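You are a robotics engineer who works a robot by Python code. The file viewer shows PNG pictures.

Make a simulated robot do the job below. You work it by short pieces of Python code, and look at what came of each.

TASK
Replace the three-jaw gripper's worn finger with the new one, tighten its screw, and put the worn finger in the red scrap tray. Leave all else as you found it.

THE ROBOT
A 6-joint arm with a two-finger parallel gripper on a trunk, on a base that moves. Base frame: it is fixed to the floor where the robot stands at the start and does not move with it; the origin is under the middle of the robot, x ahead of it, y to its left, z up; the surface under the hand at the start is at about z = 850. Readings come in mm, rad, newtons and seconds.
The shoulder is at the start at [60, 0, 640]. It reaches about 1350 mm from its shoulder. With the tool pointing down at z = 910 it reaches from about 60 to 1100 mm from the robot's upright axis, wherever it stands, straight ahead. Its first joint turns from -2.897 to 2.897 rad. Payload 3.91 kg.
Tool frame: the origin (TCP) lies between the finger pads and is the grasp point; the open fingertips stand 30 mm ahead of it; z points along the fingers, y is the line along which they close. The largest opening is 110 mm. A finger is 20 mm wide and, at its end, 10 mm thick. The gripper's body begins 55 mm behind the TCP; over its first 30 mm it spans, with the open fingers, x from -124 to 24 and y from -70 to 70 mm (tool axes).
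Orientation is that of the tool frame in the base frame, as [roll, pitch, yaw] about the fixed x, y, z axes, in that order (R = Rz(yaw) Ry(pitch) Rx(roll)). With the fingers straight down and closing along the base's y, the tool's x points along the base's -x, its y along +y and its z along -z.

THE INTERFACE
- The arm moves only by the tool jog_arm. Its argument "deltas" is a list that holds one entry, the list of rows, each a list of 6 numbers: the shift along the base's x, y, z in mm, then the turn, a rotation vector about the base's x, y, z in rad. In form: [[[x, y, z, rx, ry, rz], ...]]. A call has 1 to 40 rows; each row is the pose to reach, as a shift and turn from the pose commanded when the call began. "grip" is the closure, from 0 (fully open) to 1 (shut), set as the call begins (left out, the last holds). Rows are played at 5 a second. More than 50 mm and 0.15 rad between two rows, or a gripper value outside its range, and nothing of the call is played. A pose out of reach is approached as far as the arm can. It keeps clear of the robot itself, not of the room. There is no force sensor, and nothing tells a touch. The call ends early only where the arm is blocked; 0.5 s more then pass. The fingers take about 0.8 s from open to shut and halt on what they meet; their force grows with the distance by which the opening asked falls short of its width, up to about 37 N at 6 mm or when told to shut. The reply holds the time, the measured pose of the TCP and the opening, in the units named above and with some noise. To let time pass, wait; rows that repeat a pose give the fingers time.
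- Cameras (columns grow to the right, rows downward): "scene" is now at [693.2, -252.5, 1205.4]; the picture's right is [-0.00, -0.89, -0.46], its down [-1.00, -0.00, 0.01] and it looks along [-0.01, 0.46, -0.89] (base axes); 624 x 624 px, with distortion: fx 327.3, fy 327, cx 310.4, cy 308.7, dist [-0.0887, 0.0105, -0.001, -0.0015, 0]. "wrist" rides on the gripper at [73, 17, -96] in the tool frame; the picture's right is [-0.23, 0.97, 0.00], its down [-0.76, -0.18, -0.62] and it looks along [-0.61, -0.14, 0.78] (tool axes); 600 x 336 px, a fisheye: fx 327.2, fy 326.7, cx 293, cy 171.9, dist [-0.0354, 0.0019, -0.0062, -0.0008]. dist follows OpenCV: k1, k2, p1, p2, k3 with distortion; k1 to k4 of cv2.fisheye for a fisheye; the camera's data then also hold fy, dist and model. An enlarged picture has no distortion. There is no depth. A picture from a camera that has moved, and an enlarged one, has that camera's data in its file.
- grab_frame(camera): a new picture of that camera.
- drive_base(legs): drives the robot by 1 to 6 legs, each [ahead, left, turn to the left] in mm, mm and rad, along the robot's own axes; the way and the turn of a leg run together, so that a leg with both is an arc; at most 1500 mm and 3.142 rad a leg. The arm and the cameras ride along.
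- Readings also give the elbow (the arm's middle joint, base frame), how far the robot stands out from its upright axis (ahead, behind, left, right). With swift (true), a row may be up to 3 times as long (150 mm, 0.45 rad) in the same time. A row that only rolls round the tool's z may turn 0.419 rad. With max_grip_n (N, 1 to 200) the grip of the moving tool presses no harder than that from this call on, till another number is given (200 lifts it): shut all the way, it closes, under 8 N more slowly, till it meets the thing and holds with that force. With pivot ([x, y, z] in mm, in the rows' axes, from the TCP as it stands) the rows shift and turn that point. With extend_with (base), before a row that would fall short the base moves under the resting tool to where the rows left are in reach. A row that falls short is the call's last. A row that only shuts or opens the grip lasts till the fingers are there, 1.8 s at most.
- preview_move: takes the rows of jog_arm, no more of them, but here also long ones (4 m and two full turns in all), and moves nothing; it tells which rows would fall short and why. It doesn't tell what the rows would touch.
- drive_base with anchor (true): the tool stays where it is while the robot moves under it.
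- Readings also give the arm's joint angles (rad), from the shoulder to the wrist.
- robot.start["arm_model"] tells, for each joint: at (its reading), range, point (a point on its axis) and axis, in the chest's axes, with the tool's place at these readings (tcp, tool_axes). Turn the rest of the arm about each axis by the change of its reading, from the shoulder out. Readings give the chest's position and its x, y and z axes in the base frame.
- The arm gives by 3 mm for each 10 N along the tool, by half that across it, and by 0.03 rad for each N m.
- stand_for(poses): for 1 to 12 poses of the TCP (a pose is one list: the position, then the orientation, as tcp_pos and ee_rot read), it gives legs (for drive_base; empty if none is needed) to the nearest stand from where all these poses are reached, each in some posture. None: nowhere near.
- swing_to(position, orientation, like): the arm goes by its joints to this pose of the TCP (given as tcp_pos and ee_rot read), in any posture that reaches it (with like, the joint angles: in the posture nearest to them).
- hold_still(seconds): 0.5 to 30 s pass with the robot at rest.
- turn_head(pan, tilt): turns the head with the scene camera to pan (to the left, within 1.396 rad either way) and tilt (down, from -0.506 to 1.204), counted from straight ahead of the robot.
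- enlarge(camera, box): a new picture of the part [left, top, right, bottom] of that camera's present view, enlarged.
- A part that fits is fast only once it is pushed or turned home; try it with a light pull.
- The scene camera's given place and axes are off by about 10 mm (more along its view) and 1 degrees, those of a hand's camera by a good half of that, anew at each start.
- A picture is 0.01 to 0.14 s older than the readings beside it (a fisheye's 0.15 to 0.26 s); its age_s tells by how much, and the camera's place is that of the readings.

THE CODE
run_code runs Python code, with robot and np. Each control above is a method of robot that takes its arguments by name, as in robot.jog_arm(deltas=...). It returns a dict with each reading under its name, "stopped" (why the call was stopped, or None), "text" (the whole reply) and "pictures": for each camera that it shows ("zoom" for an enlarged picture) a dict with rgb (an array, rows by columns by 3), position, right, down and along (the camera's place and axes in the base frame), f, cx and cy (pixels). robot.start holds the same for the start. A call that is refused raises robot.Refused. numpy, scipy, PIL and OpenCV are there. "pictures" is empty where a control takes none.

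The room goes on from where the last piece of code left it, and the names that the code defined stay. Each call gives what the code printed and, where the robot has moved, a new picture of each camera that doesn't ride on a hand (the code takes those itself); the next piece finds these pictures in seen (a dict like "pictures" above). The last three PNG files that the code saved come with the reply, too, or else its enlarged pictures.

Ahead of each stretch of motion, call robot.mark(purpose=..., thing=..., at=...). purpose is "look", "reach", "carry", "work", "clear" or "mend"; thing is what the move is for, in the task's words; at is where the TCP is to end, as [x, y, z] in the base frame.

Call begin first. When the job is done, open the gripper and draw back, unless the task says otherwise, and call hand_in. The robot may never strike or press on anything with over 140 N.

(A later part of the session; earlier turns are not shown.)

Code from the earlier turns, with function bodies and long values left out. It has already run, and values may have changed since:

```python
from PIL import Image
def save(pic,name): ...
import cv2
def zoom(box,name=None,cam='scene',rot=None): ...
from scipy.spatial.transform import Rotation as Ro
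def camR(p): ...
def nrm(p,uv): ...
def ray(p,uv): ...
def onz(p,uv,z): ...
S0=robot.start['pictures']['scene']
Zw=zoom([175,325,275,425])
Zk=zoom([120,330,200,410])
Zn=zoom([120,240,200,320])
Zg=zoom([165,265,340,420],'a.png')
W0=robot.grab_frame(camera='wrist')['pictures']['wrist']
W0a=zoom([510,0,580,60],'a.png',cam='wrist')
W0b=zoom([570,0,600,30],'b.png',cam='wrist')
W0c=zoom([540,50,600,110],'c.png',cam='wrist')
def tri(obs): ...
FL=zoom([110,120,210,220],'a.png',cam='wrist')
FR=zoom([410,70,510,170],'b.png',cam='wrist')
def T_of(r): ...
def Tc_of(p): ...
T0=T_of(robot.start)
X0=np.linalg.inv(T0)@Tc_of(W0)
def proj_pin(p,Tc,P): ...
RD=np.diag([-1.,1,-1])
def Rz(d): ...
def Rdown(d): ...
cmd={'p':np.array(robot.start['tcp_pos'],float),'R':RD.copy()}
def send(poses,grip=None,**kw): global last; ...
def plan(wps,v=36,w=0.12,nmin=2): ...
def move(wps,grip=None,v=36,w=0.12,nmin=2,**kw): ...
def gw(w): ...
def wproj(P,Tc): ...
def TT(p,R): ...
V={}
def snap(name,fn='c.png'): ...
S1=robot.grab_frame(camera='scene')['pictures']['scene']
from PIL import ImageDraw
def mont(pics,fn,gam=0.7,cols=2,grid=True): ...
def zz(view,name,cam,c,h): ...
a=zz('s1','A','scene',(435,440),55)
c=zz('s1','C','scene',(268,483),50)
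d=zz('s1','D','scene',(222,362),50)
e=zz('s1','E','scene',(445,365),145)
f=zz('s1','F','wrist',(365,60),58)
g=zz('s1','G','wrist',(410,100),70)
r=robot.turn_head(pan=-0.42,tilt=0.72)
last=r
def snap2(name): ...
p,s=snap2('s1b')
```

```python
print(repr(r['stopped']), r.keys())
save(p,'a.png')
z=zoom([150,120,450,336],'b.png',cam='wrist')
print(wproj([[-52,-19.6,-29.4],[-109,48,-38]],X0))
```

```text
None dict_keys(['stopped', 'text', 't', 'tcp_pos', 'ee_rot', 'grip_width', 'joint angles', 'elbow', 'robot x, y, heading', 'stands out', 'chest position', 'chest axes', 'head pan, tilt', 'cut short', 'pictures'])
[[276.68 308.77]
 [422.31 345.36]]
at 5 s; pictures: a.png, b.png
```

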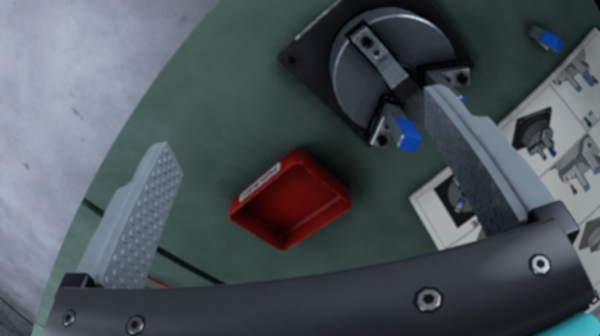

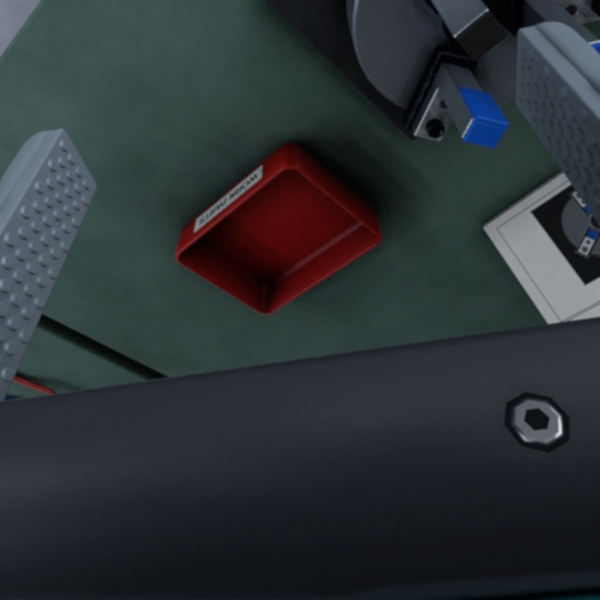

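```python
robot.mark(purpose='look',thing='hex key and my fingertips',at=[555,-55,1105])
r=robot.turn_head(pan=0.0,tilt=0.42); last=r; print(r['text'])
p,s=snap2('s1c')
np.set_printoptions(precision=4); XS0=np.linalg.inv(T_of(last))@Tc_of(s); print(XS0); print(np.linalg.inv(T_of(last))@Tc_of(p)); np.set_printoptions(precision=2)
```

```text
t: 5.9
tcp_pos: [555.2, -54.4, 1108.3]
ee_rot: [-3.137, -0.001, 2.649]
grip_width: 110.1
joint angles: [0.108, -0.159, 0.0, 1.662, -0.003, 1.637, 0.382]
elbow: [14.2, 3.0, 1233.9]
robot x, y, heading: [4.7, 3.3, -0.001]
stands out: [670.0, 305.0, 305.0, 305.0]
chest position: [61.8, 0.3, 640.2]
chest axes: [[1.0, 0.0, -0.0022], [0.0, 1.0, 0.0001], [0.0022, -0.0001, 1.0]]
head pan, tilt: [0.0, 0.421]
[[ -0.001    0.9134   0.407  -64.2292]
 [ -1.      -0.0019   0.0018  -0.3557]
 [  0.0024  -0.407    0.9134 -24.6629]
 [  0.       0.       0.       1.    ]]
[[ -0.2256  -0.7601  -0.6094  74.5005]
 [  0.9742  -0.1775  -0.1393  16.5958]
 [ -0.0023  -0.6251   0.7805 -96.6028]
 [  0.       0.       0.       1.    ]]
at 6 s; pictures: scene
```

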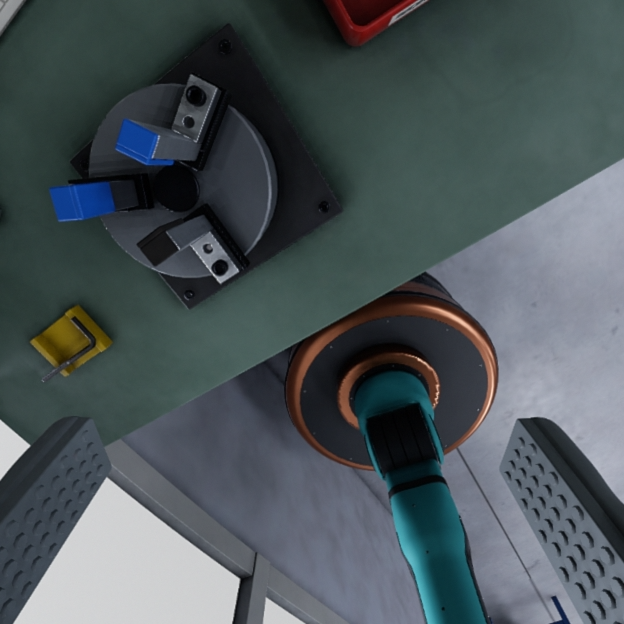

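```python
a=zz('s1c','A','scene',(205,250),55); b=zz('s1c','B','scene',(190,100),65); c=zz('s1c','C','scene',(70,345),52); d=zz('s1c','D','scene',(205,165),150)
e=zz('s1c','L','scene',(85,455),50); f=zz('s1c','R','scene',(530,455),50); g=zz('s1c','P','scene',(310,210),50)
mont([a],'a.png'); mont([d],'b.png'); mont([c],'c.png')
```

```text
at 6 s; pictures: a.png, b.png, c.png
```

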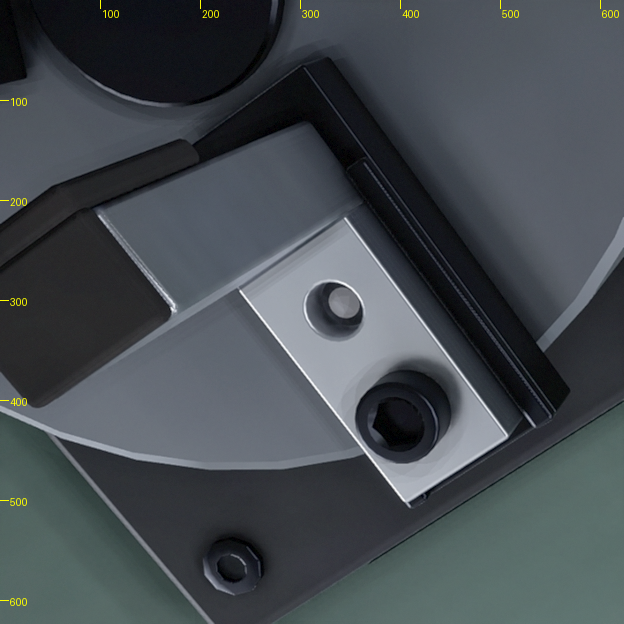

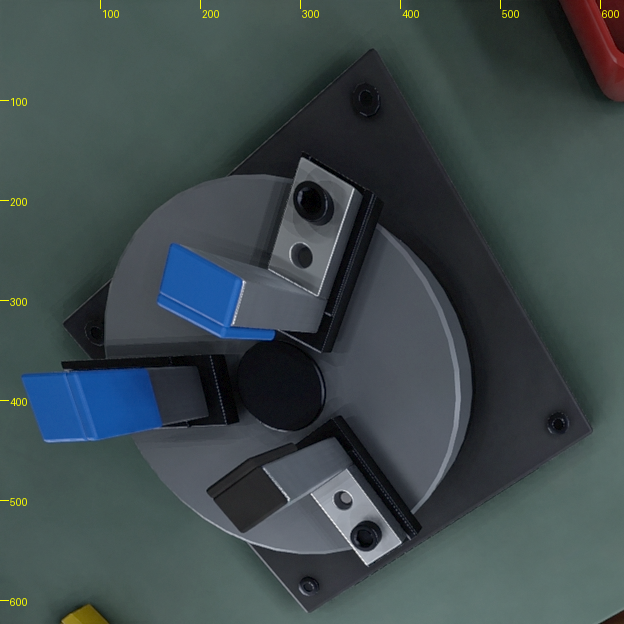

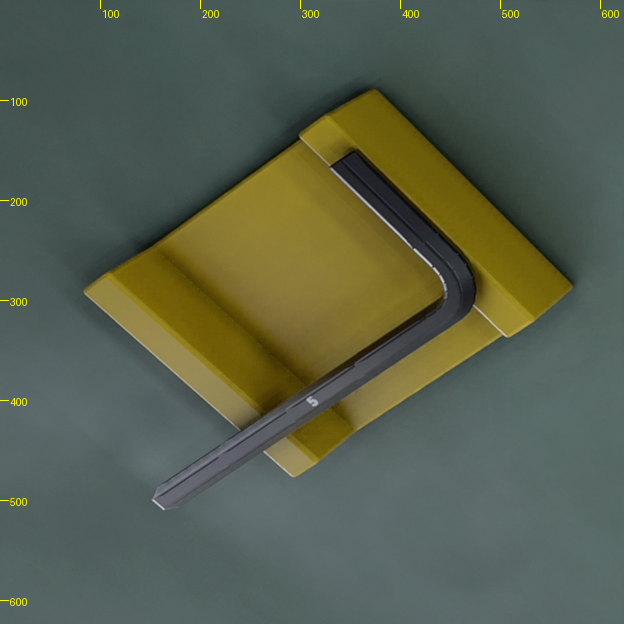

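```python
mont([e],'a.png'); mont([f],'b.png'); mont([b],'c.png')
```

```text
at 6 s; pictures: a.png, b.png, c.png
```

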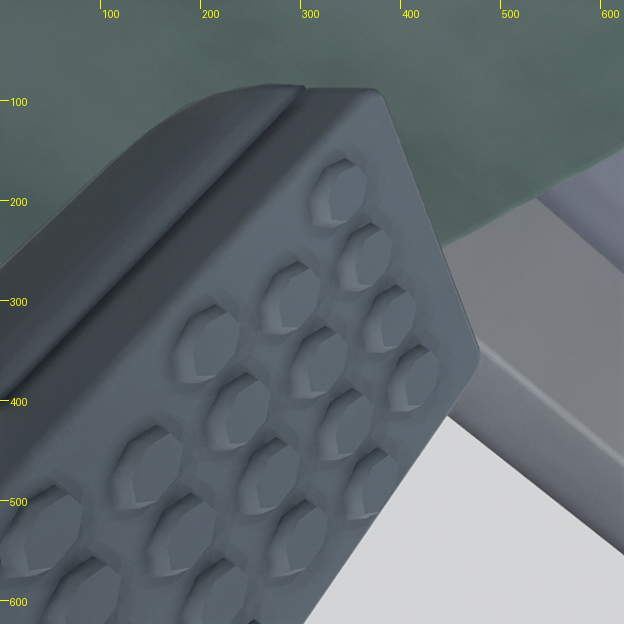

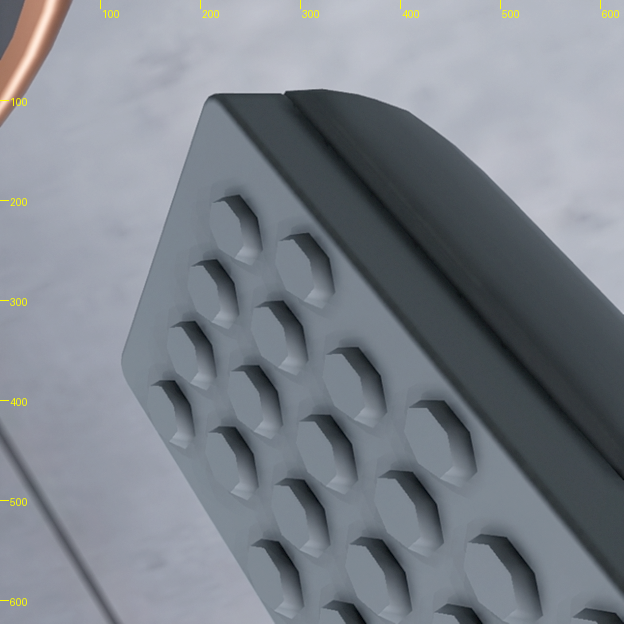

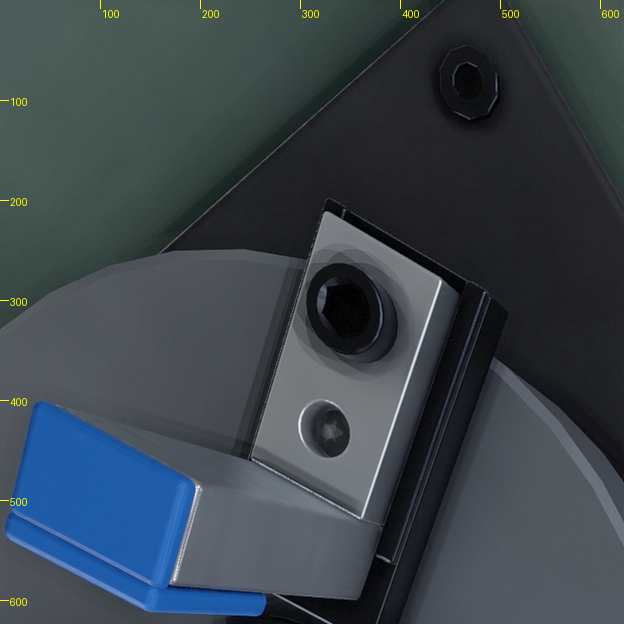

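```python
robot.mark(purpose='reach',thing='hex key',at=[575,232,890])
r=move([([565,65,1060],Rdown(-58))],grip=gw(70))
p,s=snap2('s2'); print(np.linalg.inv(T_of(last))@Tc_of(p)); print(np.linalg.inv(T_of(last))@Tc_of(s))
```

```text
t 7.8 rows 7 tcp [ 563.9   65.1 1062.1] err [-1.1  0.1  2.1] rot mrad [-2.34 -5.69 -1.29] w 70.0  
[[ -0.23  -0.76  -0.61  73.61]
 [  0.97  -0.18  -0.14  16.46]
 [  0.    -0.62   0.78 -95.81]
 [  0.     0.     0.     1.  ]]
[[ -0.     0.91   0.41 -64.75]
 [ -1.    -0.    -0.    -0.  ]
 [ -0.    -0.41   0.91 -24.38]
 [  0.     0.     0.     1.  ]]
at 8 s; pictures: scene
```

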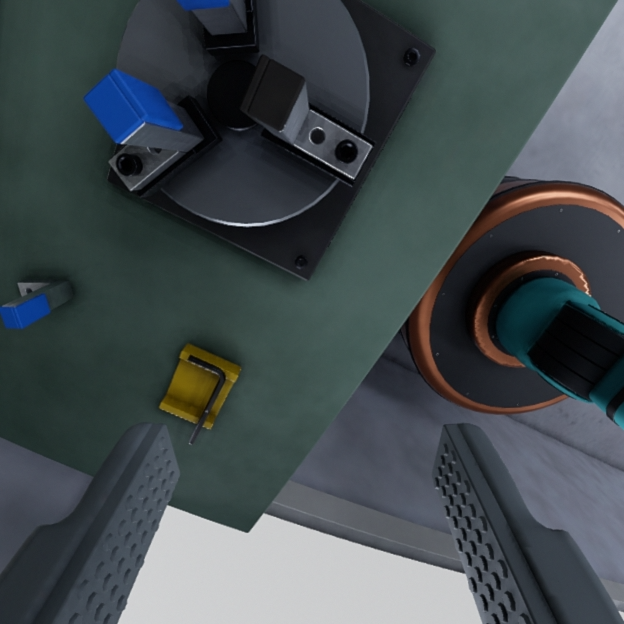

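```python
a=zz('s2','A','scene',(335,145),52); b=zz('s2','B','scene',(135,160),55); c=zz('s2','C','scene',(200,392),55); d=zz('s2','D','scene',(48,300),48)
e=zz('s2','P1','scene',(410,58),50); f=zz('s2','P2','scene',(300,260),50); g=zz('s2','L','scene',(155,460),50); h=zz('s2','R','scene',(460,460),50)
mont([a,b,c,d],'a.png'); mont([e,f,g,h],'b.png'); save(p,'c.png')
```

```text
at 8 s; pictures: a.png, b.png, c.png
```

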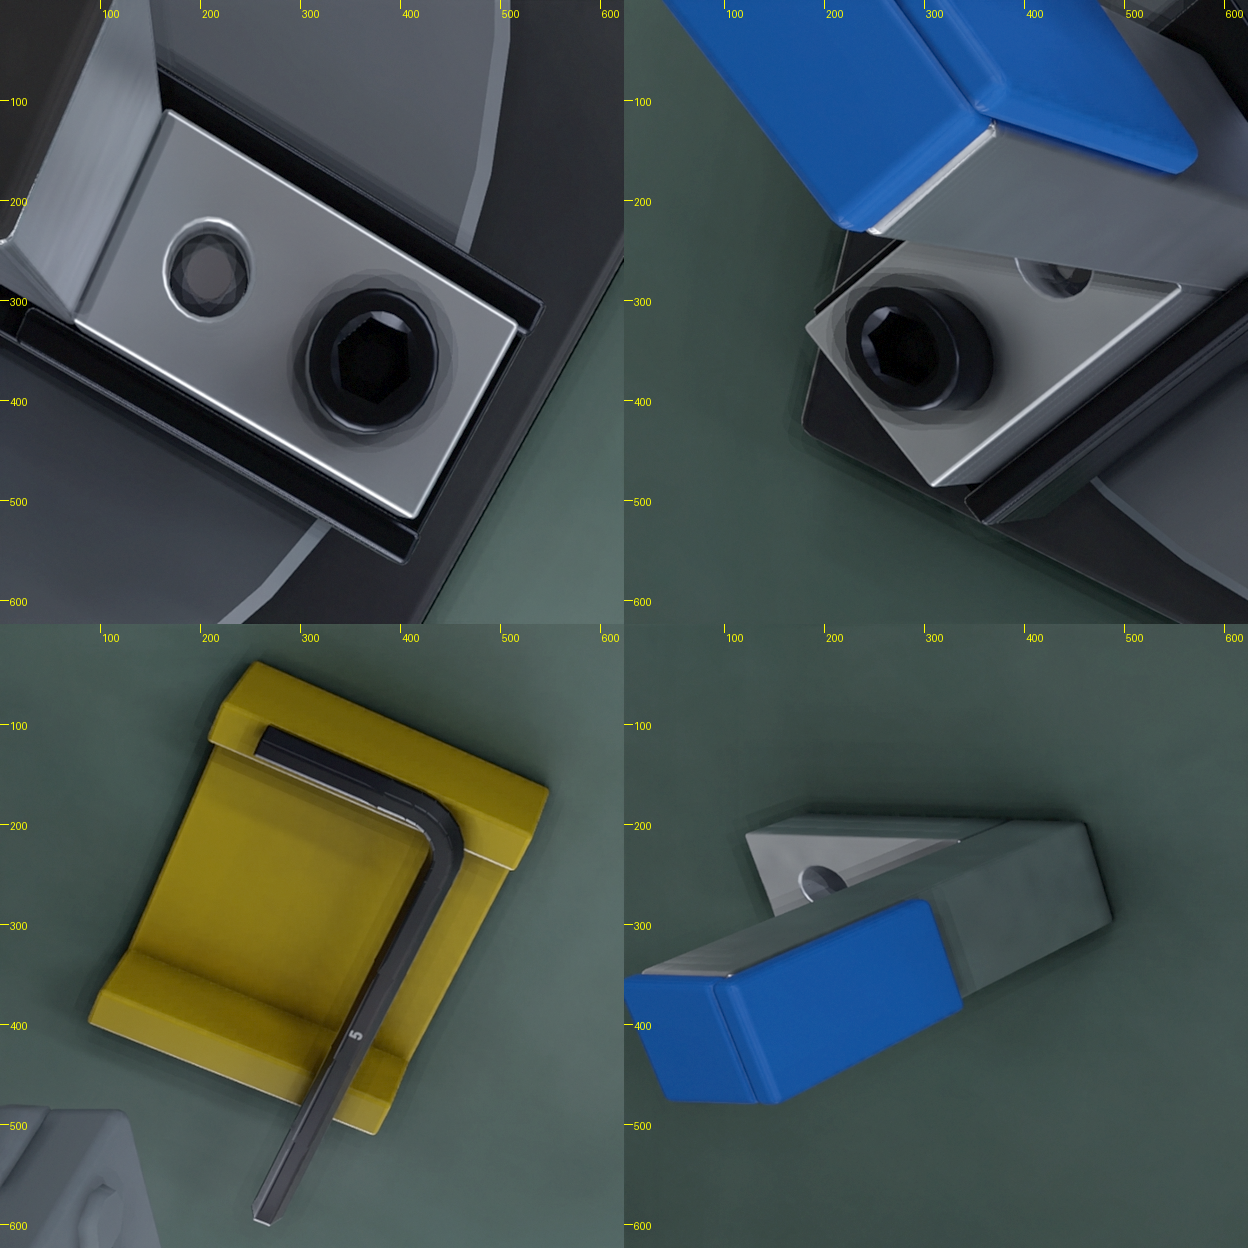

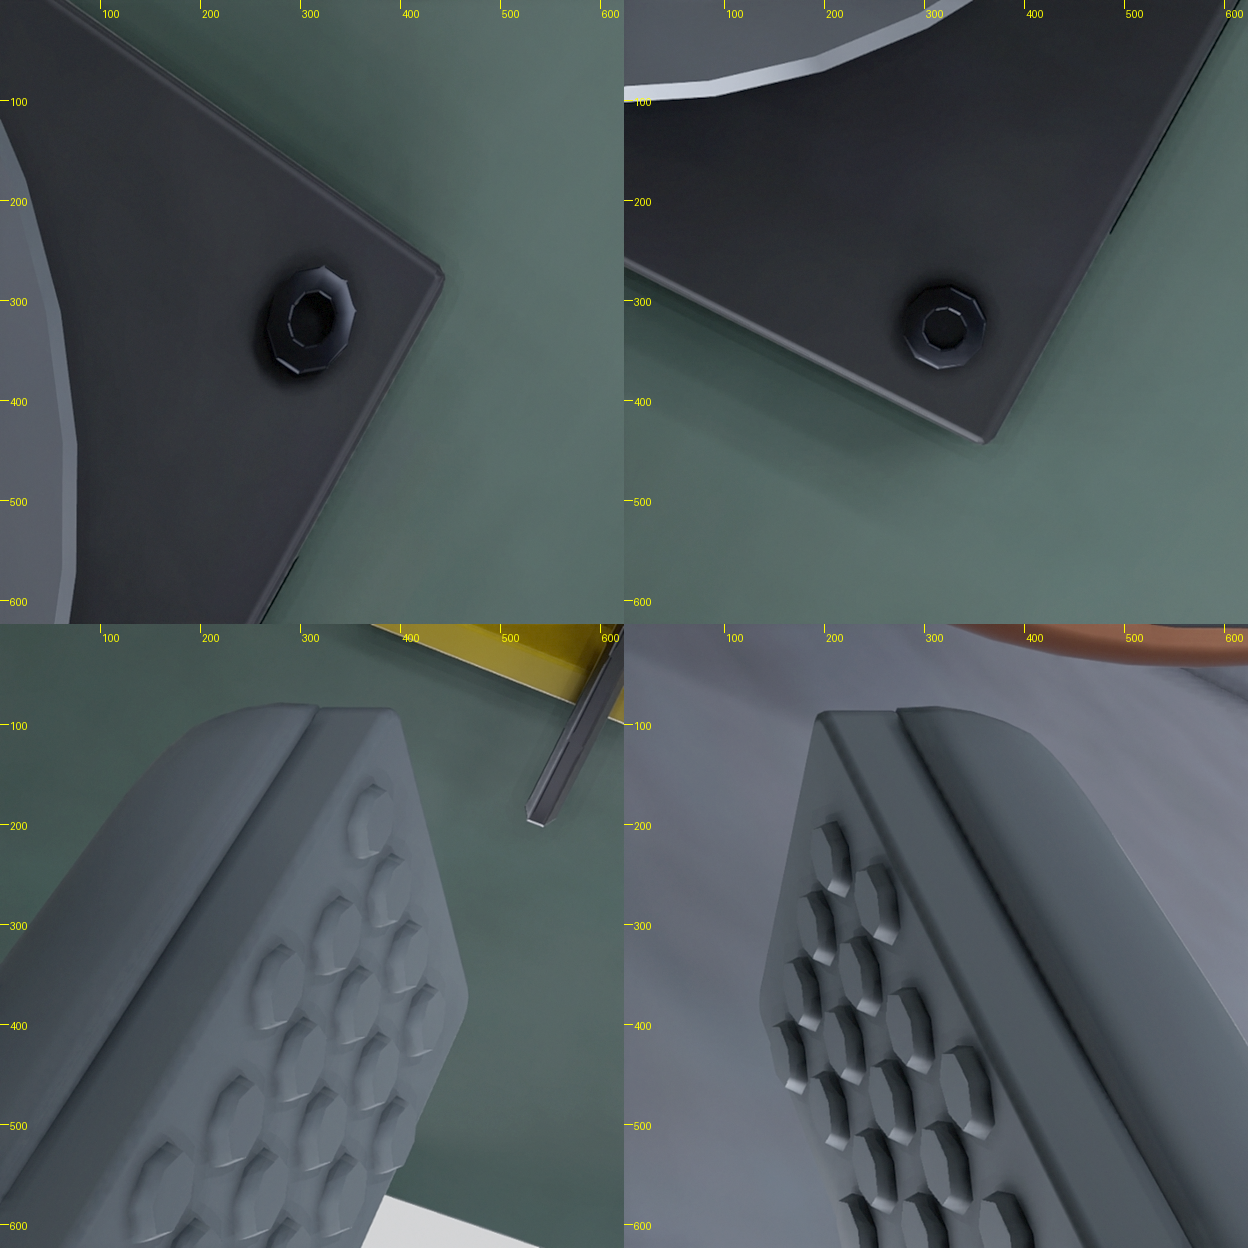

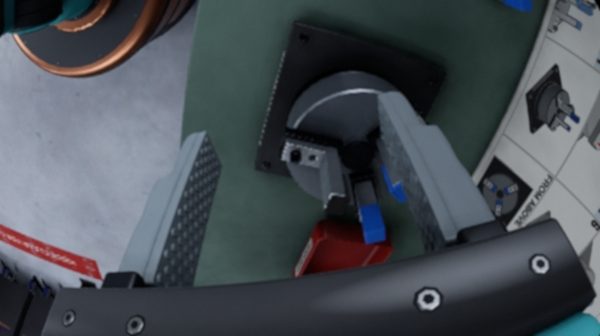

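```python
a=zz('s2','WA','wrist',(300,160),50); b=zz('s2','WB','wrist',(320,55),52); c=zz('s2','WC','wrist',(410,105),50); d=zz('s2','WL','wrist',(200,165),50)
mont([a,b,c,d],'a.png')
for k in V:
    for n,z in V[k]['z'].items(): print(k,n,round(z['f']),end='; ')
```

```text
s1 A 1679; s1 B 1614; s1 C 1848; s1 D 1976; s1 E 629; s1 F 1315; s1 G 1052; s0 Zw 1974; s0 Zk 2365; s0 Zn 2398; s0 Zg 1138; s0 W0a 810; s0 W0b 414; s0 W0c 902; s0 FL 1571; s0 FR 1291; s1c A 1780; s1c B 1327; s1c C 1666; s1c D 599; s1c L 1660; s1c R 1636; s1c P 1982; s2 A 1811; s2 B 1614; s2 C 1756; s2 D 1777; s2 P1 1638; s2 P2 2022; s2 L 1795; s2 R 1786; s2 WA 1918; s2 WB 1545; s2 WC 1531; s2 WL 1742;
at 8 s; pictures: a.png
```

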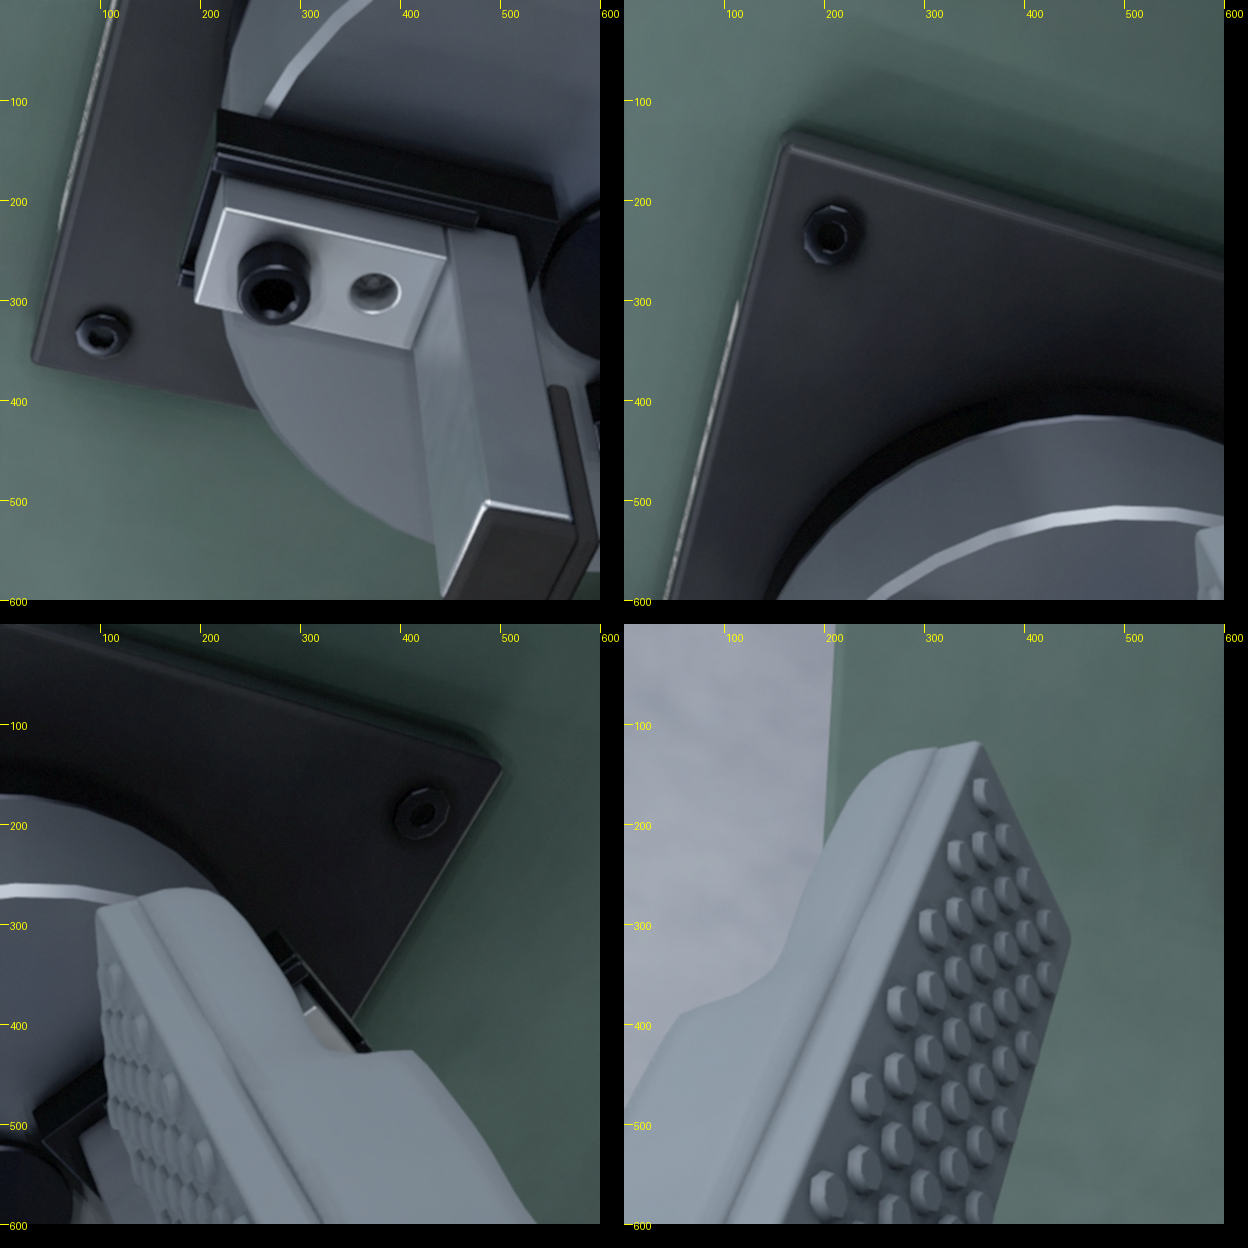

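```python
from scipy.optimize import least_squares
OBS=[]
def ob(view,zn,cam,**k):
    for n,uv in k.items(): OBS.append((view,cam,n,nrm(V[view]['z'][zn],uv)[0][:2],V[view]['z'][zn]['f'],zn))
ob('s0','Zw','A',S1=(322,457),H1=(341,372),F1m=(382,501),F1p=(316,494),G1m=(372,332),C1m=(164,387))
ob('s0','Zg','A',PC=(212,143),PD=(527,107),PA=(549,501),S3=(333,235),H3=(313,259),S2=(103,247))
ob('s0','Zk','A',K5=(276,356),HA=(402,173),HB=(413,406),HC=(222,173),HD=(232,393))
ob('s0','Zn','A',N1=(374,184),N2=(333,224),NH=(365,236),NB1=(472,345))
ob('s0','W0a','W',S1=(241,262),H1=(208,315),F1m=(204,238),F1p=(265,220),G1m=(171,349),C1m=(315,371),PB=(290,143))
ob('s0','W0b','W',K5=(497,451),HD=(549,411))
ob('s0','W0c','W',NH=(346,360),N1=(322,388))
ob('s1','A','A',S1=(378,451),F1m=(488,482),F1p=(362,522),G1m=(336,232),C1m=(274,396),PB=(66,447))
ob('s1','E','A',PD=(304,73),PA=(521,373),PC=(40,244),S3=(285,186),H3=(264,224),S2=(46,323))
ob('s1','C','A',K5=(277,431),HA=(342,148),HB=(463,414),HC=(128,251),HD=(233,502))
ob('s1','D','A',N1=(297,183),N2=(266,246),NH=(308,240),NB1=(465,299))
ob('s1','F','W',S1=(283,255),H1=(322,301),F1m=(213,241),F1p=(283,177),C1m=(377,461),C1p=(458,396))
ob('s1','G','W',S2=(483,245),S3=(144,486))
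ob('s1c','A','C',S1=(396,422),H1=(334,309),F1m=(508,436),F1p=(408,502),G1m=(346,218),G1p=(241,291),C1m=(176,310),PB=(232,567))
ob('s1c','B','C',S3=(344,308),H3=(325,429),PD=(467,80))
ob('s1c','D','C',PA=(559,424),PC=(94,332))
ob('s1c','C','C',K5=(313,401),HA=(300,137),HB=(507,336),HC=(84,292),HD=(293,476))
ob('s2','A','C',S1=(373,360),H1=(208,269),F1m=(517,325),F1p=(414,517),G1m=(169,112),G1p=(77,320))
ob('s2','B','C',S2=(277,348))
ob('s2','C','C',K5=(356,411),HA=(209,117),HB=(513,245),HC=(89,398),HD=(375,510))
ob('s2','D','C',N1=(122,210),NB1=(461,199))
ob('s2','P1','C',PA=(311,319)); ob('s2','P2','C',PB=(320,329))
ob('s2','WA','W',S1=(274,295),H1=(375,292),F1m=(196,302),F1p=(226,209),G1p=(445,258),G1m=(411,348),C1p=(488,502),C1m=(443,596),PA=(101,336))
ob('s2','WB','W',PB=(207,237)); ob('s2','WC','W',PC=(422,190))
# fingertip corners f<sx><sy>
ob('s1c','L','C',fmp=(379,90),fpp=(480,352)); ob('s1c','R','C',fmm=(211,95),fpm=(121,364))
ob('s2','L','C',fmp=(397,85),fpp=(469,372)); ob('s2','R','C',fmm=(195,88),fpm=(135,376))
ob('s0','FL','W',fpm=(366,156),fmm=(463,325)); ob('s0','FR','W',fpp=(81,194),fmp=(76,370))
ob('s2','WL','W',fpm=(355,117),fmm=(447,314)); ob('s2','WC','W',fpp=(96,285))
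ALIAS={'s1c':'s1'}
XN={'W':np.linalg.inv(V['s2']['T'])@Tc_of(V['s2']['full']),'C':np.linalg.inv(V['s2']['T'])@Tc_of(V['s2']['sfull']),'A':np.linalg.inv(V['s1']['T'])@Tc_of(V['s1']['sfull'])}
def dT(v): T=np.eye(4); T[:3,:3]=Ro.from_rotvec(v[3:]).as_matrix(); T[:3,3]=v[:3]; return T
BA={}
def bundle(sp=1.0,sr=0.003,ftz=(30,0.5),verbose=True,skip=()):
    O=[o for o in OBS if o[0] not in skip]
    views=sorted({ALIAS.get(o[0],o[0]) for o in O}); cams=sorted({o[1] for o in O}); names=sorted({o[2] for o in O if o[2][0]!='f'})
    P0={}
    for n in names:
        A=np.eye(3)*1e-6;b=np.array([600,0,900])*1e-6
        for v,c,m,xy,f,zn in O:
            if m==n:
                Tc=V[v]['T']@BA.get('X',XN).get(c,XN[c]); d=Tc[:3,:3]@np.r_[xy,1]; d/=np.linalg.norm(d); M=np.eye(3)-np.outer(d,d);A=A+M;b=b+M@Tc[:3,3]
        P0[n]=np.linalg.solve(A,b)
    nv,nc=len(views),len(cams)
    x0=np.r_[np.zeros(6*(nv+nc)),np.concatenate([P0[n] for n in names]),9,0.5,30]
    def unpack(x):
        Tv={v:V[v]['T']@dT(x[6*i:6*i+6]) for i,v in enumerate(views)}
        X={c:XN[c]@dT(x[6*(nv+i):6*(nv+i)+6]) for i,c in enumerate(cams)}
        P={n:x[6*(nv+nc)+3*i:6*(nv+nc)+3*i+3] for i,n in enumerate(names)}
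        return Tv,X,P,x[-3:]
    def res(x):
        Tv,X,P,(a,dd,t)=unpack(x); out=[]; Ci={}
        for v,c,n,xy,f,zn in O:
            if n[0]=='f': q=np.linalg.solve(X[c],[a*(1 if n[1]=='p' else -1),(V[v]['w']/2+dd)*(1 if n[2]=='p' else -1),t,1]); s=4.
            else:
                k=(ALIAS.get(v,v),c)
                if k not in Ci: Ci[k]=np.linalg.inv(Tv[k[0]]@X[c])
                q=Ci[k]@np.r_[P[n],1]; s=1.5
            out.append((q[:2]/q[2]-xy)*f/s)
        pr=[x[6*i:6*i+6]/np.r_[[sp]*3,[sr]*3] for i in range(nv)]+[x[6*(nv+i):6*(nv+i)+6]/np.r_[[10]*3,[.02]*3] for i in range(nc)]
        return np.r_[np.concatenate(out),np.concatenate(pr),(t-ftz[0])/ftz[1]]
    so=least_squares(res,x0,loss='soft_l1',f_scale=2,x_scale='jac')
    Tv,X,P,fp=unpack(so.x); BA.update(T=Tv,X=X,P=P,fp=fp)
    if verbose:
        rr=so.fun[:2*len(O)].reshape(-1,2); print('rms',np.sqrt((rr**2).mean()),'finger',fp)
        for o,e in zip(O,rr):
            if np.abs(e).max()>2.2: print(' big',o[0],o[5],o[2],e)
        for i,v in enumerate(views): print(v,so.x[6*i:6*i+3],so.x[6*i+3:6*i+6]*1000)
        for i,c in enumerate(cams): print(c,X[c][:3,3],so.x[6*(nv+i):6*(nv+i)+3],so.x[6*(nv+i)+3:6*(nv+i)+6]*1000)
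        print({n:P[n].round(1).tolist() for n in names})
bundle(ftz=(30,10))
bundle()
```

```text
rms 0.778828245805147 finger [ 9.45  0.62 31.41]
 big s1 G S3 [3.48 0.84]
 big s1c L fpp [1.02 3.65]
 big s1c R fpm [1.21 2.47]
 big s2 L fmp [-1.64 -2.8 ]
 big s2 R fmm [-0.18 -2.67]
s0 [-0.27 -0.   -0.14] [-1.73  1.7   0.37]
s1 [ 0.57  0.27 -0.16] [-1.69 -0.32 -0.18]
s2 [-0.48 -0.19  0.3 ] [ 0.55 -2.31  0.26]
A [-107.42   39.87  -42.53] [ 5.01  0.71 -8.37] [  6.08 -16.22   3.89]
C [-68.75  -3.21 -31.3 ] [ 3.22 -0.84 -7.94] [  5.9  -18.63   3.12]
W [ 67.86  15.45 -84.46] [ 0.34 -2.54 12.51] [11.84 -1.96  5.86]
{'C1m': [613.1, -14.5, 985.4], 'C1p': [612.5, 0.6, 984.8], 'F1m': [582.0, -16.6, 937.2], 'F1p': [581.1, -1.1, 937.3], 'G1m': [612.3, -14.7, 937.4], 'G1p': [611.2, 0.8, 937.5], 'H1': [604.4, -7.4, 937.4], 'H3': [669.5, -39.6, 937.2], 'HA': [619.1, 189.4, 861.0], 'HB': [568.4, 185.7, 861.3], 'HC': [615.3, 251.6, 861.3], 'HD': [564.4, 248.5, 861.2], 'K5': [576.6, 224.3, 867.2], 'N1': [766.6, 201.6, 857.2], 'N2': [758.3, 213.3, 859.0], 'NB1': [730.7, 181.3, 847.6], 'NH': [754.8, 202.6, 858.9], 'PA': [582.8, -82.0, 862.9], 'PB': [573.9, 63.5, 863.9], 'PC': [709.3, 71.6, 864.4], 'PD': [718.9, -73.1, 862.3], 'S1': [590.4, -8.3, 943.1], 'S2': [671.4, 45.4, 942.2], 'S3': [677.3, -51.2, 942.5]}
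rms 0.7788133501705738 finger [ 9.45  0.62 30.01]
 big s1 G S3 [3.48 0.84]
 big s1c L fpp [1.01 3.65]
 big s1c R fpm [1.21 2.47]
 big s2 L fmp [-1.64 -2.79]
 big s2 R fmm [-0.18 -2.67]
s0 [-0.27  0.01 -0.14] [-1.74  1.7   0.37]
s1 [ 0.57  0.26 -0.16] [-1.69 -0.32 -0.18]
s2 [-0.48 -0.18  0.3 ] [ 0.55 -2.32  0.26]
A [-107.42   39.87  -43.92] [ 4.36  0.72 -9.6 ] [  6.06 -16.22   3.9 ]
C [-68.75  -3.21 -32.69] [ 3.23 -0.27 -9.22] [  5.88 -18.63   3.12]
W [ 67.85  15.45 -85.85] [ 0.34 -1.67 11.42] [11.87 -1.96  5.85]
{'C1m': [613.1, -14.4, 986.8], 'C1p': [612.5, 0.6, 986.2], 'F1m': [582.0, -16.6, 938.6], 'F1p': [581.1, -1.1, 938.7], 'G1m': [612.3, -14.7, 938.8], 'G1p': [611.2, 0.8, 938.9], 'H1': [604.4, -7.4, 938.8], 'H3': [669.5, -39.6, 938.6], 'HA': [619.1, 189.4, 862.4], 'HB': [568.4, 185.7, 862.7], 'HC': [615.3, 251.6, 862.7], 'HD': [564.4, 248.5, 862.6], 'K5': [576.6, 224.3, 868.6], 'N1': [766.6, 201.6, 858.6], 'N2': [758.3, 213.3, 860.4], 'NB1': [730.7, 181.3, 849.0], 'NH': [754.8, 202.6, 860.3], 'PA': [582.8, -82.0, 864.3], 'PB': [573.9, 63.5, 865.3], 'PC': [709.3, 71.6, 865.8], 'PD': [718.9, -73.1, 863.7], 'S1': [590.4, -8.3, 944.5], 'S2': [671.4, 45.4, 943.6], 'S3': [677.3, -51.2, 943.9]}
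at 8 s; pictures: none, as the robot has not moved
```

```python
def camT(view,cam): return BA['T'].get(ALIAS.get(view,view),V[view]['T'])@BA['X'][cam]
def camof(view,zn):
    z=V[view]['z'][zn]
    w=(z['rgb'].shape[0]==600)
    return 'W' if w else ('A' if view in('s0','s1') else 'C')
def rayb(view,zn,uv,tool=False):
    c=camof(view,zn); Tc=BA['X'][c] if tool else camT(view,c); d=Tc[:3,:3]@nrm(V[view]['z'][zn],uv)[0]; return Tc[:3,3],d/np.linalg.norm(d)
def trib(*obs,tool=False):
    A=np.zeros((3,3));b=np.zeros(3);rs=[]
    for v,zn,uv in obs:
        o,d=rayb(v,zn,uv,tool); M=np.eye(3)-np.outer(d,d); A+=M;b+=M@o; rs.append((o,M))
    x=np.linalg.solve(A,b); return x,[round(float(np.linalg.norm(M@(x-o))),2) for o,M in rs]
def onzb(view,zn,uv,z,ax=2,tool=False):
    o,d=rayb(view,zn,uv,tool); return o+d*(z-o[ax])/d[ax]
def projb(view,zn,P,tool=False):
    c=camof(view,zn); Tc=BA['X'][c] if tool else camT(view,c); z=V[view]['z'][zn]; P=np.atleast_2d(P)
    q=(np.linalg.inv(Tc)@np.c_[P,np.ones(len(P))].T)[:3].T
    return np.c_[z['f']*q[:,0]/q[:,2]+z['cx'],z['f']*q[:,1]/q[:,2]+z['cy']]
print('tip',trib(('s1','C',(119,494)),('s1c','C',(158.5,504.5)),('s2','C',(261.5,598)),('s0','Zk',(149,349))))
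print('short',trib(('s1','C',(371,182)),('s1c','C',(338,162)),('s2','C',(258,121)),('s0','Zk',(405,211))))
print('floor corner',trib(('s1','C',(190,216)),('s1c','C',(158,250)),('s2','C',(131,325)),('s0','Zk',(283,168))))
print('far wall inner top',trib(('s1','C',(153,238)),('s1c','C',(108,273)),('s2','C',(102,366)),('s0','Zk',(242,173))))
print('holder bottom',trib(('s1','C',(407,105)),('s1c','C',(375,89)),('s2','C',(256,38)),('s0','Zk',(476,166))))
hexp=[(378,311),(410,335),(407,382),(369,405),(338,384),(341,337)]
H=np.array([onzb('s2','A',u,944.5) for u in hexp]); c=H.mean(0); print(c,np.linalg.norm(H-c,axis=1),np.degrees(np.arctan2(H[:,1]-c[1],H[:,0]-c[0]))%60)
```

```text
tip (array([573.37, 271.87, 867.76]), [0.17, 0.04, 0.17, 0.3])
short (array([612.09, 182.36, 866.91]), [0.4, 0.25, 0.14, 0.13])
floor corner (array([615.45, 243.26, 852.57]), [0.38, 0.62, 0.29, 0.47])
far wall inner top (array([615.92, 243.43, 863.23]), [0.15, 0.07, 0.1, 0.1])
holder bottom (array([619.7 , 182.53, 848.46]), [0.08, 0.13, 0.09, 0.15])
[590.36  -8.4  944.5 ] [3.21 3.07 2.98 3.1  3.09 2.91] [58.42  3.1   0.33 57.28  4.    0.66]
at 8 s; pictures: none, as the robot has not moved
```

```python
robot.mark(purpose='reach',thing='hex key',at=[576.5,225,887])
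r=move([([574,185,1010],Rdown(-80)),([576.5,225,950],Rdown(-86.2)),([576.5,225,915],Rdown(-86.2))],grip=gw(24))
p,s=snap2('s3'); save(p,'c.png')
def pix(view,cam,P,tool=False):
    Tc=BA['X'][cam] if tool else camT(view,cam)
    if cam=='W': return wproj(P,Tc)[0]
    q=(np.linalg.inv(Tc)@np.r_[P,1])[:3]
    return cv2.projectPoints(q.reshape(1,1,3),np.zeros(3),np.zeros(3),np.array([[327.3,0,310.4],[0,327,308.7],[0,0,1]]),np.array(S0['dist'],float))[0].ravel()
def zp(view,name,cam,P,h=50,tool=False):
    c=pix(view,cam,P,tool); W,Hh=(600,336) if cam=='W' else (624,624)
    c=np.clip(c,h,[W-h,Hh-h]); return zz(view,name,'wrist' if cam=='W' else 'scene',c,h)
a=zp('s3','A','C',[585,215,865],130); b=zp('s3','B','W',[585,225,865],85); c=zp('s3','C','C',[574,262,865],50); d=zp('s3','D','W',[574,262,865],50)
mont([a,b,c,d],'a.png')
```

```text
t 10.2 rows 9 tcp [577.5 225.3 916.9] err [1.  0.3 1.9] rot mrad [-0.17  2.59  0.88] w 24.3
at 10 s; pictures: scene, c.png, a.png
```

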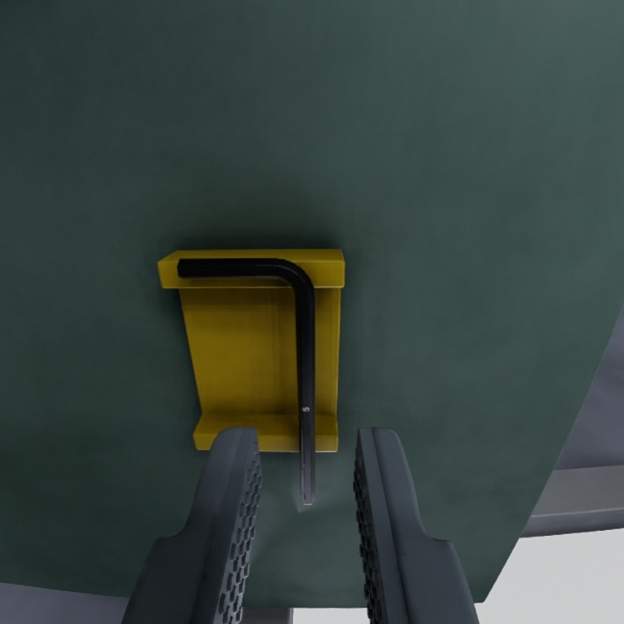

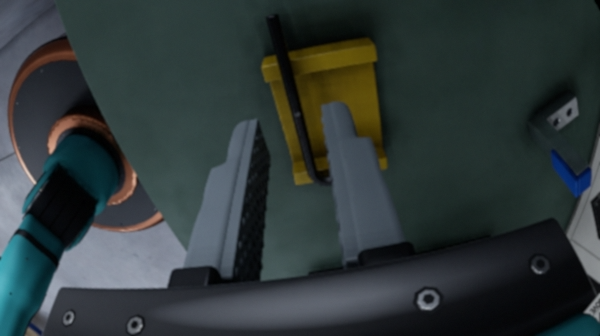

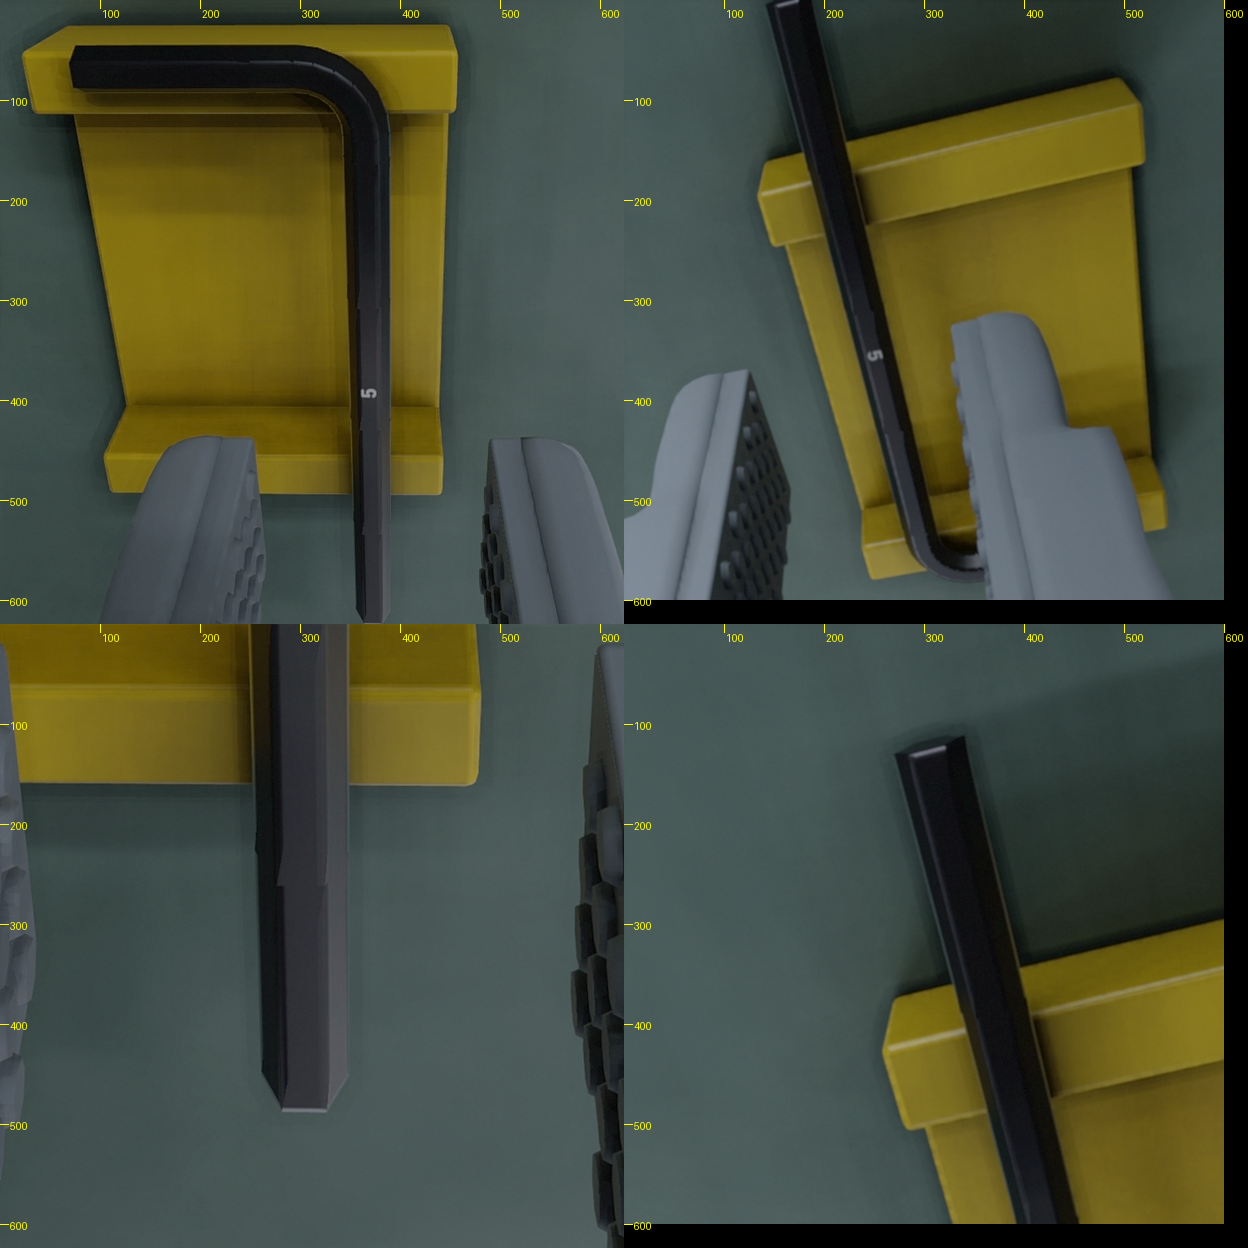

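```python
ob('s3','A','C',K5=(369,393),HA=(33,111),HB=(455,113),HC=(110,492),HD=(441,494),fmp=(253,438),fmm=(490,438))
ob('s3','B','W',K5=(251,355),HD=(143,161),HC=(496,78),HB=(239,546),HA=(539,491),fpm=(124,370),fpp=(328,326))
ob('s3','C','C',KT=(305,486)); ob('s3','D','W',KT=(304,127))
ob('s1','C','A',KT=(119,494)); ob('s1c','C','C',KT=(158.5,504.5)); ob('s2','C','C',KT=(261.5,598))
e=zz('s3','N','wrist',(550,135),50); mont([e],'a.png')
bundle()
Ti=np.linalg.inv(BA['T']['s3'])
for n in('K5','KT','HA','HB','HC','HD'): print(n,(Ti@np.r_[BA['P'][n],1])[:3])
```

```text
rms 1.3826210018610845 finger [ 9.4   0.66 30.01]
 big s1 F S1 [2.27 0.06]
 big s1 F F1m [2.64 0.51]
 big s1 G S3 [3.39 0.68]
 big s1c L fmp [1.85 2.97]
 big s1c L fpp [2.05 4.06]
 big s1c R fmm [2.18 2.85]
 big s1c R fpm [1.71 2.42]
 big s3 A HC [3.6  0.19]
 big s3 B K5 [-2.68  0.13]
 big s3 B HD [-13.69   0.79]
 big s3 B HC [7.26 0.28]
 big s3 B HB [-2.81 -0.49]
 big s3 C KT [-4.56 -0.15]
 big s3 D KT [-5.43  0.23]
s0 [-0.72 -0.05 -0.29] [-2.41  0.9   2.  ]
s1 [ 0.4   0.57 -0.39] [-2.55 -0.8   1.06]
s2 [-0.25  0.11 -0.05] [ 0.39 -3.55  0.42]
s3 [-0.42 -0.93  0.78] [ 0.32  2.28 -0.18]
A [-107.54   39.65  -43.26] [ 4.87  0.6  -9.12] [  2.88 -17.9    4.76]
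C [-69.31  -3.01 -32.38] [ 3.03 -0.9  -9.16] [  0.58 -18.1    3.77]
W [ 67.54  14.8  -86.07] [-0.22 -1.18 11.53] [15.2  -0.27  4.73]
{'C1m': [613.3, -14.1, 987.0], 'C1p': [612.5, 0.8, 986.2], 'F1m': [582.1, -16.1, 938.8], 'F1p': [581.2, -0.6, 939.0], 'G1m': [612.4, -14.2, 938.9], 'G1p': [611.3, 1.3, 939.1], 'H1': [604.5, -6.9, 939.0], 'H3': [669.5, -39.1, 938.4], 'HA': [619.2, 189.2, 863.9], 'HB': [568.5, 186.0, 864.1], 'HC': [615.3, 253.9, 862.2], 'HD': [564.1, 251.5, 861.7], 'K5': [576.8, 224.5, 870.0], 'KT': [573.8, 271.1, 870.0], 'N1': [766.8, 202.6, 858.7], 'N2': [758.7, 215.2, 859.7], 'NB1': [730.8, 182.3, 849.2], 'NH': [755.2, 204.4, 859.8], 'PA': [582.8, -81.2, 864.4], 'PB': [573.9, 64.2, 865.8], 'PC': [709.4, 72.3, 865.7], 'PD': [718.7, -72.5, 862.8], 'S1': [590.5, -7.8, 944.7], 'S2': [671.5, 45.8, 943.7], 'S3': [677.3, -50.8, 943.7]}
K5 [-0.48  0.3  46.15]
KT [46.23  0.44 46.22]
HA [-38.5   40.3   51.99]
HB [-38.29 -10.5   52.  ]
HC [26.3  40.7  53.83]
HD [ 27.33 -10.47  54.56]
at 10 s; pictures: a.png
```

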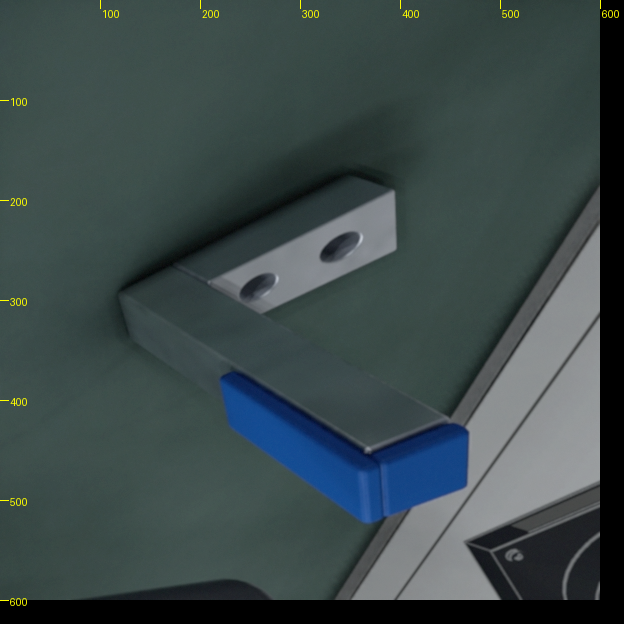

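```python
def unob(view,zn,*ns): OBS[:]=[o for o in OBS if not(o[0]==view and o[5]==zn and o[2] in ns)]
unob('s3','B','HD','HC'); ob('s3','B','W',HD=(135,197),HC=(517,107))
ob('s3','N','W',N2=(394,190),N1=(396,248),NH=(341,246))
bundle()
Ti=np.linalg.inv(BA['T']['s3'])
for n in('K5','KT','HA','HB','HC','HD'): print(n,(Ti@np.r_[BA['P'][n],1])[:3])
```

```text
rms 0.9893508858379138 finger [ 9.43  0.73 30.01]
 big s1 F S1 [2.6  0.03]
 big s1 F H1 [2.44 0.5 ]
 big s1 F F1m [2.97 0.45]
 big s1 F F1p [2.26 0.06]
 big s1 F C1m [ 2.23 -0.09]
 big s1 G S3 [3.27 0.64]
 big s1c A C1m [2.55 1.84]
 big s1c L fmp [2.48 2.95]
 big s1c L fpp [2.65 4.04]
 big s1c R fmm [2.05 2.93]
 big s1c R fpm [1.58 2.51]
 big s2 WL fpm [ 2.26 -0.23]
 big s3 B HB [-2.47 -0.23]
 big s3 C KT [-4.15 -0.03]
 big s3 D KT [-3.91  0.25]
s0 [-0.76  0.01 -0.  ] [-2.35  1.64  2.51]
s1 [ 0.33  0.44 -0.49] [-2.24 -0.46  1.17]
s2 [-0.3   0.02 -0.18] [ 0.28 -3.91  0.28]
s3 [-0.26 -0.9   0.7 ] [-0.59  1.21 -0.42]
A [-107.53   39.49  -43.21] [ 5.04  0.61 -9.14] [  2.98 -19.24   3.99]
C [-69.5   -3.03 -32.53] [ 3.04 -1.02 -9.37] [  0.43 -18.57   3.78]
W [ 67.84  14.44 -85.78] [-0.64 -1.53 11.62] [13.01  1.63  4.95]
{'C1m': [613.4, -14.4, 987.2], 'C1p': [612.6, 0.6, 986.4], 'F1m': [582.3, -16.3, 939.1], 'F1p': [581.4, -0.9, 939.3], 'G1m': [612.5, -14.4, 939.3], 'G1p': [611.4, 1.0, 939.5], 'H1': [604.6, -7.2, 939.3], 'H3': [669.6, -39.4, 938.8], 'HA': [619.3, 189.2, 864.1], 'HB': [568.6, 186.0, 864.2], 'HC': [615.6, 251.1, 864.8], 'HD': [564.8, 247.8, 865.0], 'K5': [576.8, 224.5, 870.1], 'KT': [573.8, 271.2, 870.1], 'N1': [766.4, 201.7, 859.9], 'N2': [758.6, 215.1, 860.2], 'NB1': [730.6, 181.6, 850.2], 'NH': [755.0, 204.2, 860.3], 'PA': [583.0, -81.2, 865.2], 'PB': [574.1, 63.9, 866.4], 'PC': [709.4, 72.0, 866.3], 'PD':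 [718.7, -72.7, 863.4], 'S1': [590.6, -8.1, 945.0], 'S2': [671.6, 45.6, 944.2], 'S3': [677.3, -51.0, 944.1]}
K5 [-0.51  0.29 46.11]
KT [46.2   0.45 46.14]
HA [-38.64  40.32  51.95]
HB [-38.39 -10.52  51.96]
HC [23.4  40.72 51.34]
HD [ 23.51 -10.1   51.23]
at 10 s; pictures: none, as the robot has not moved
```

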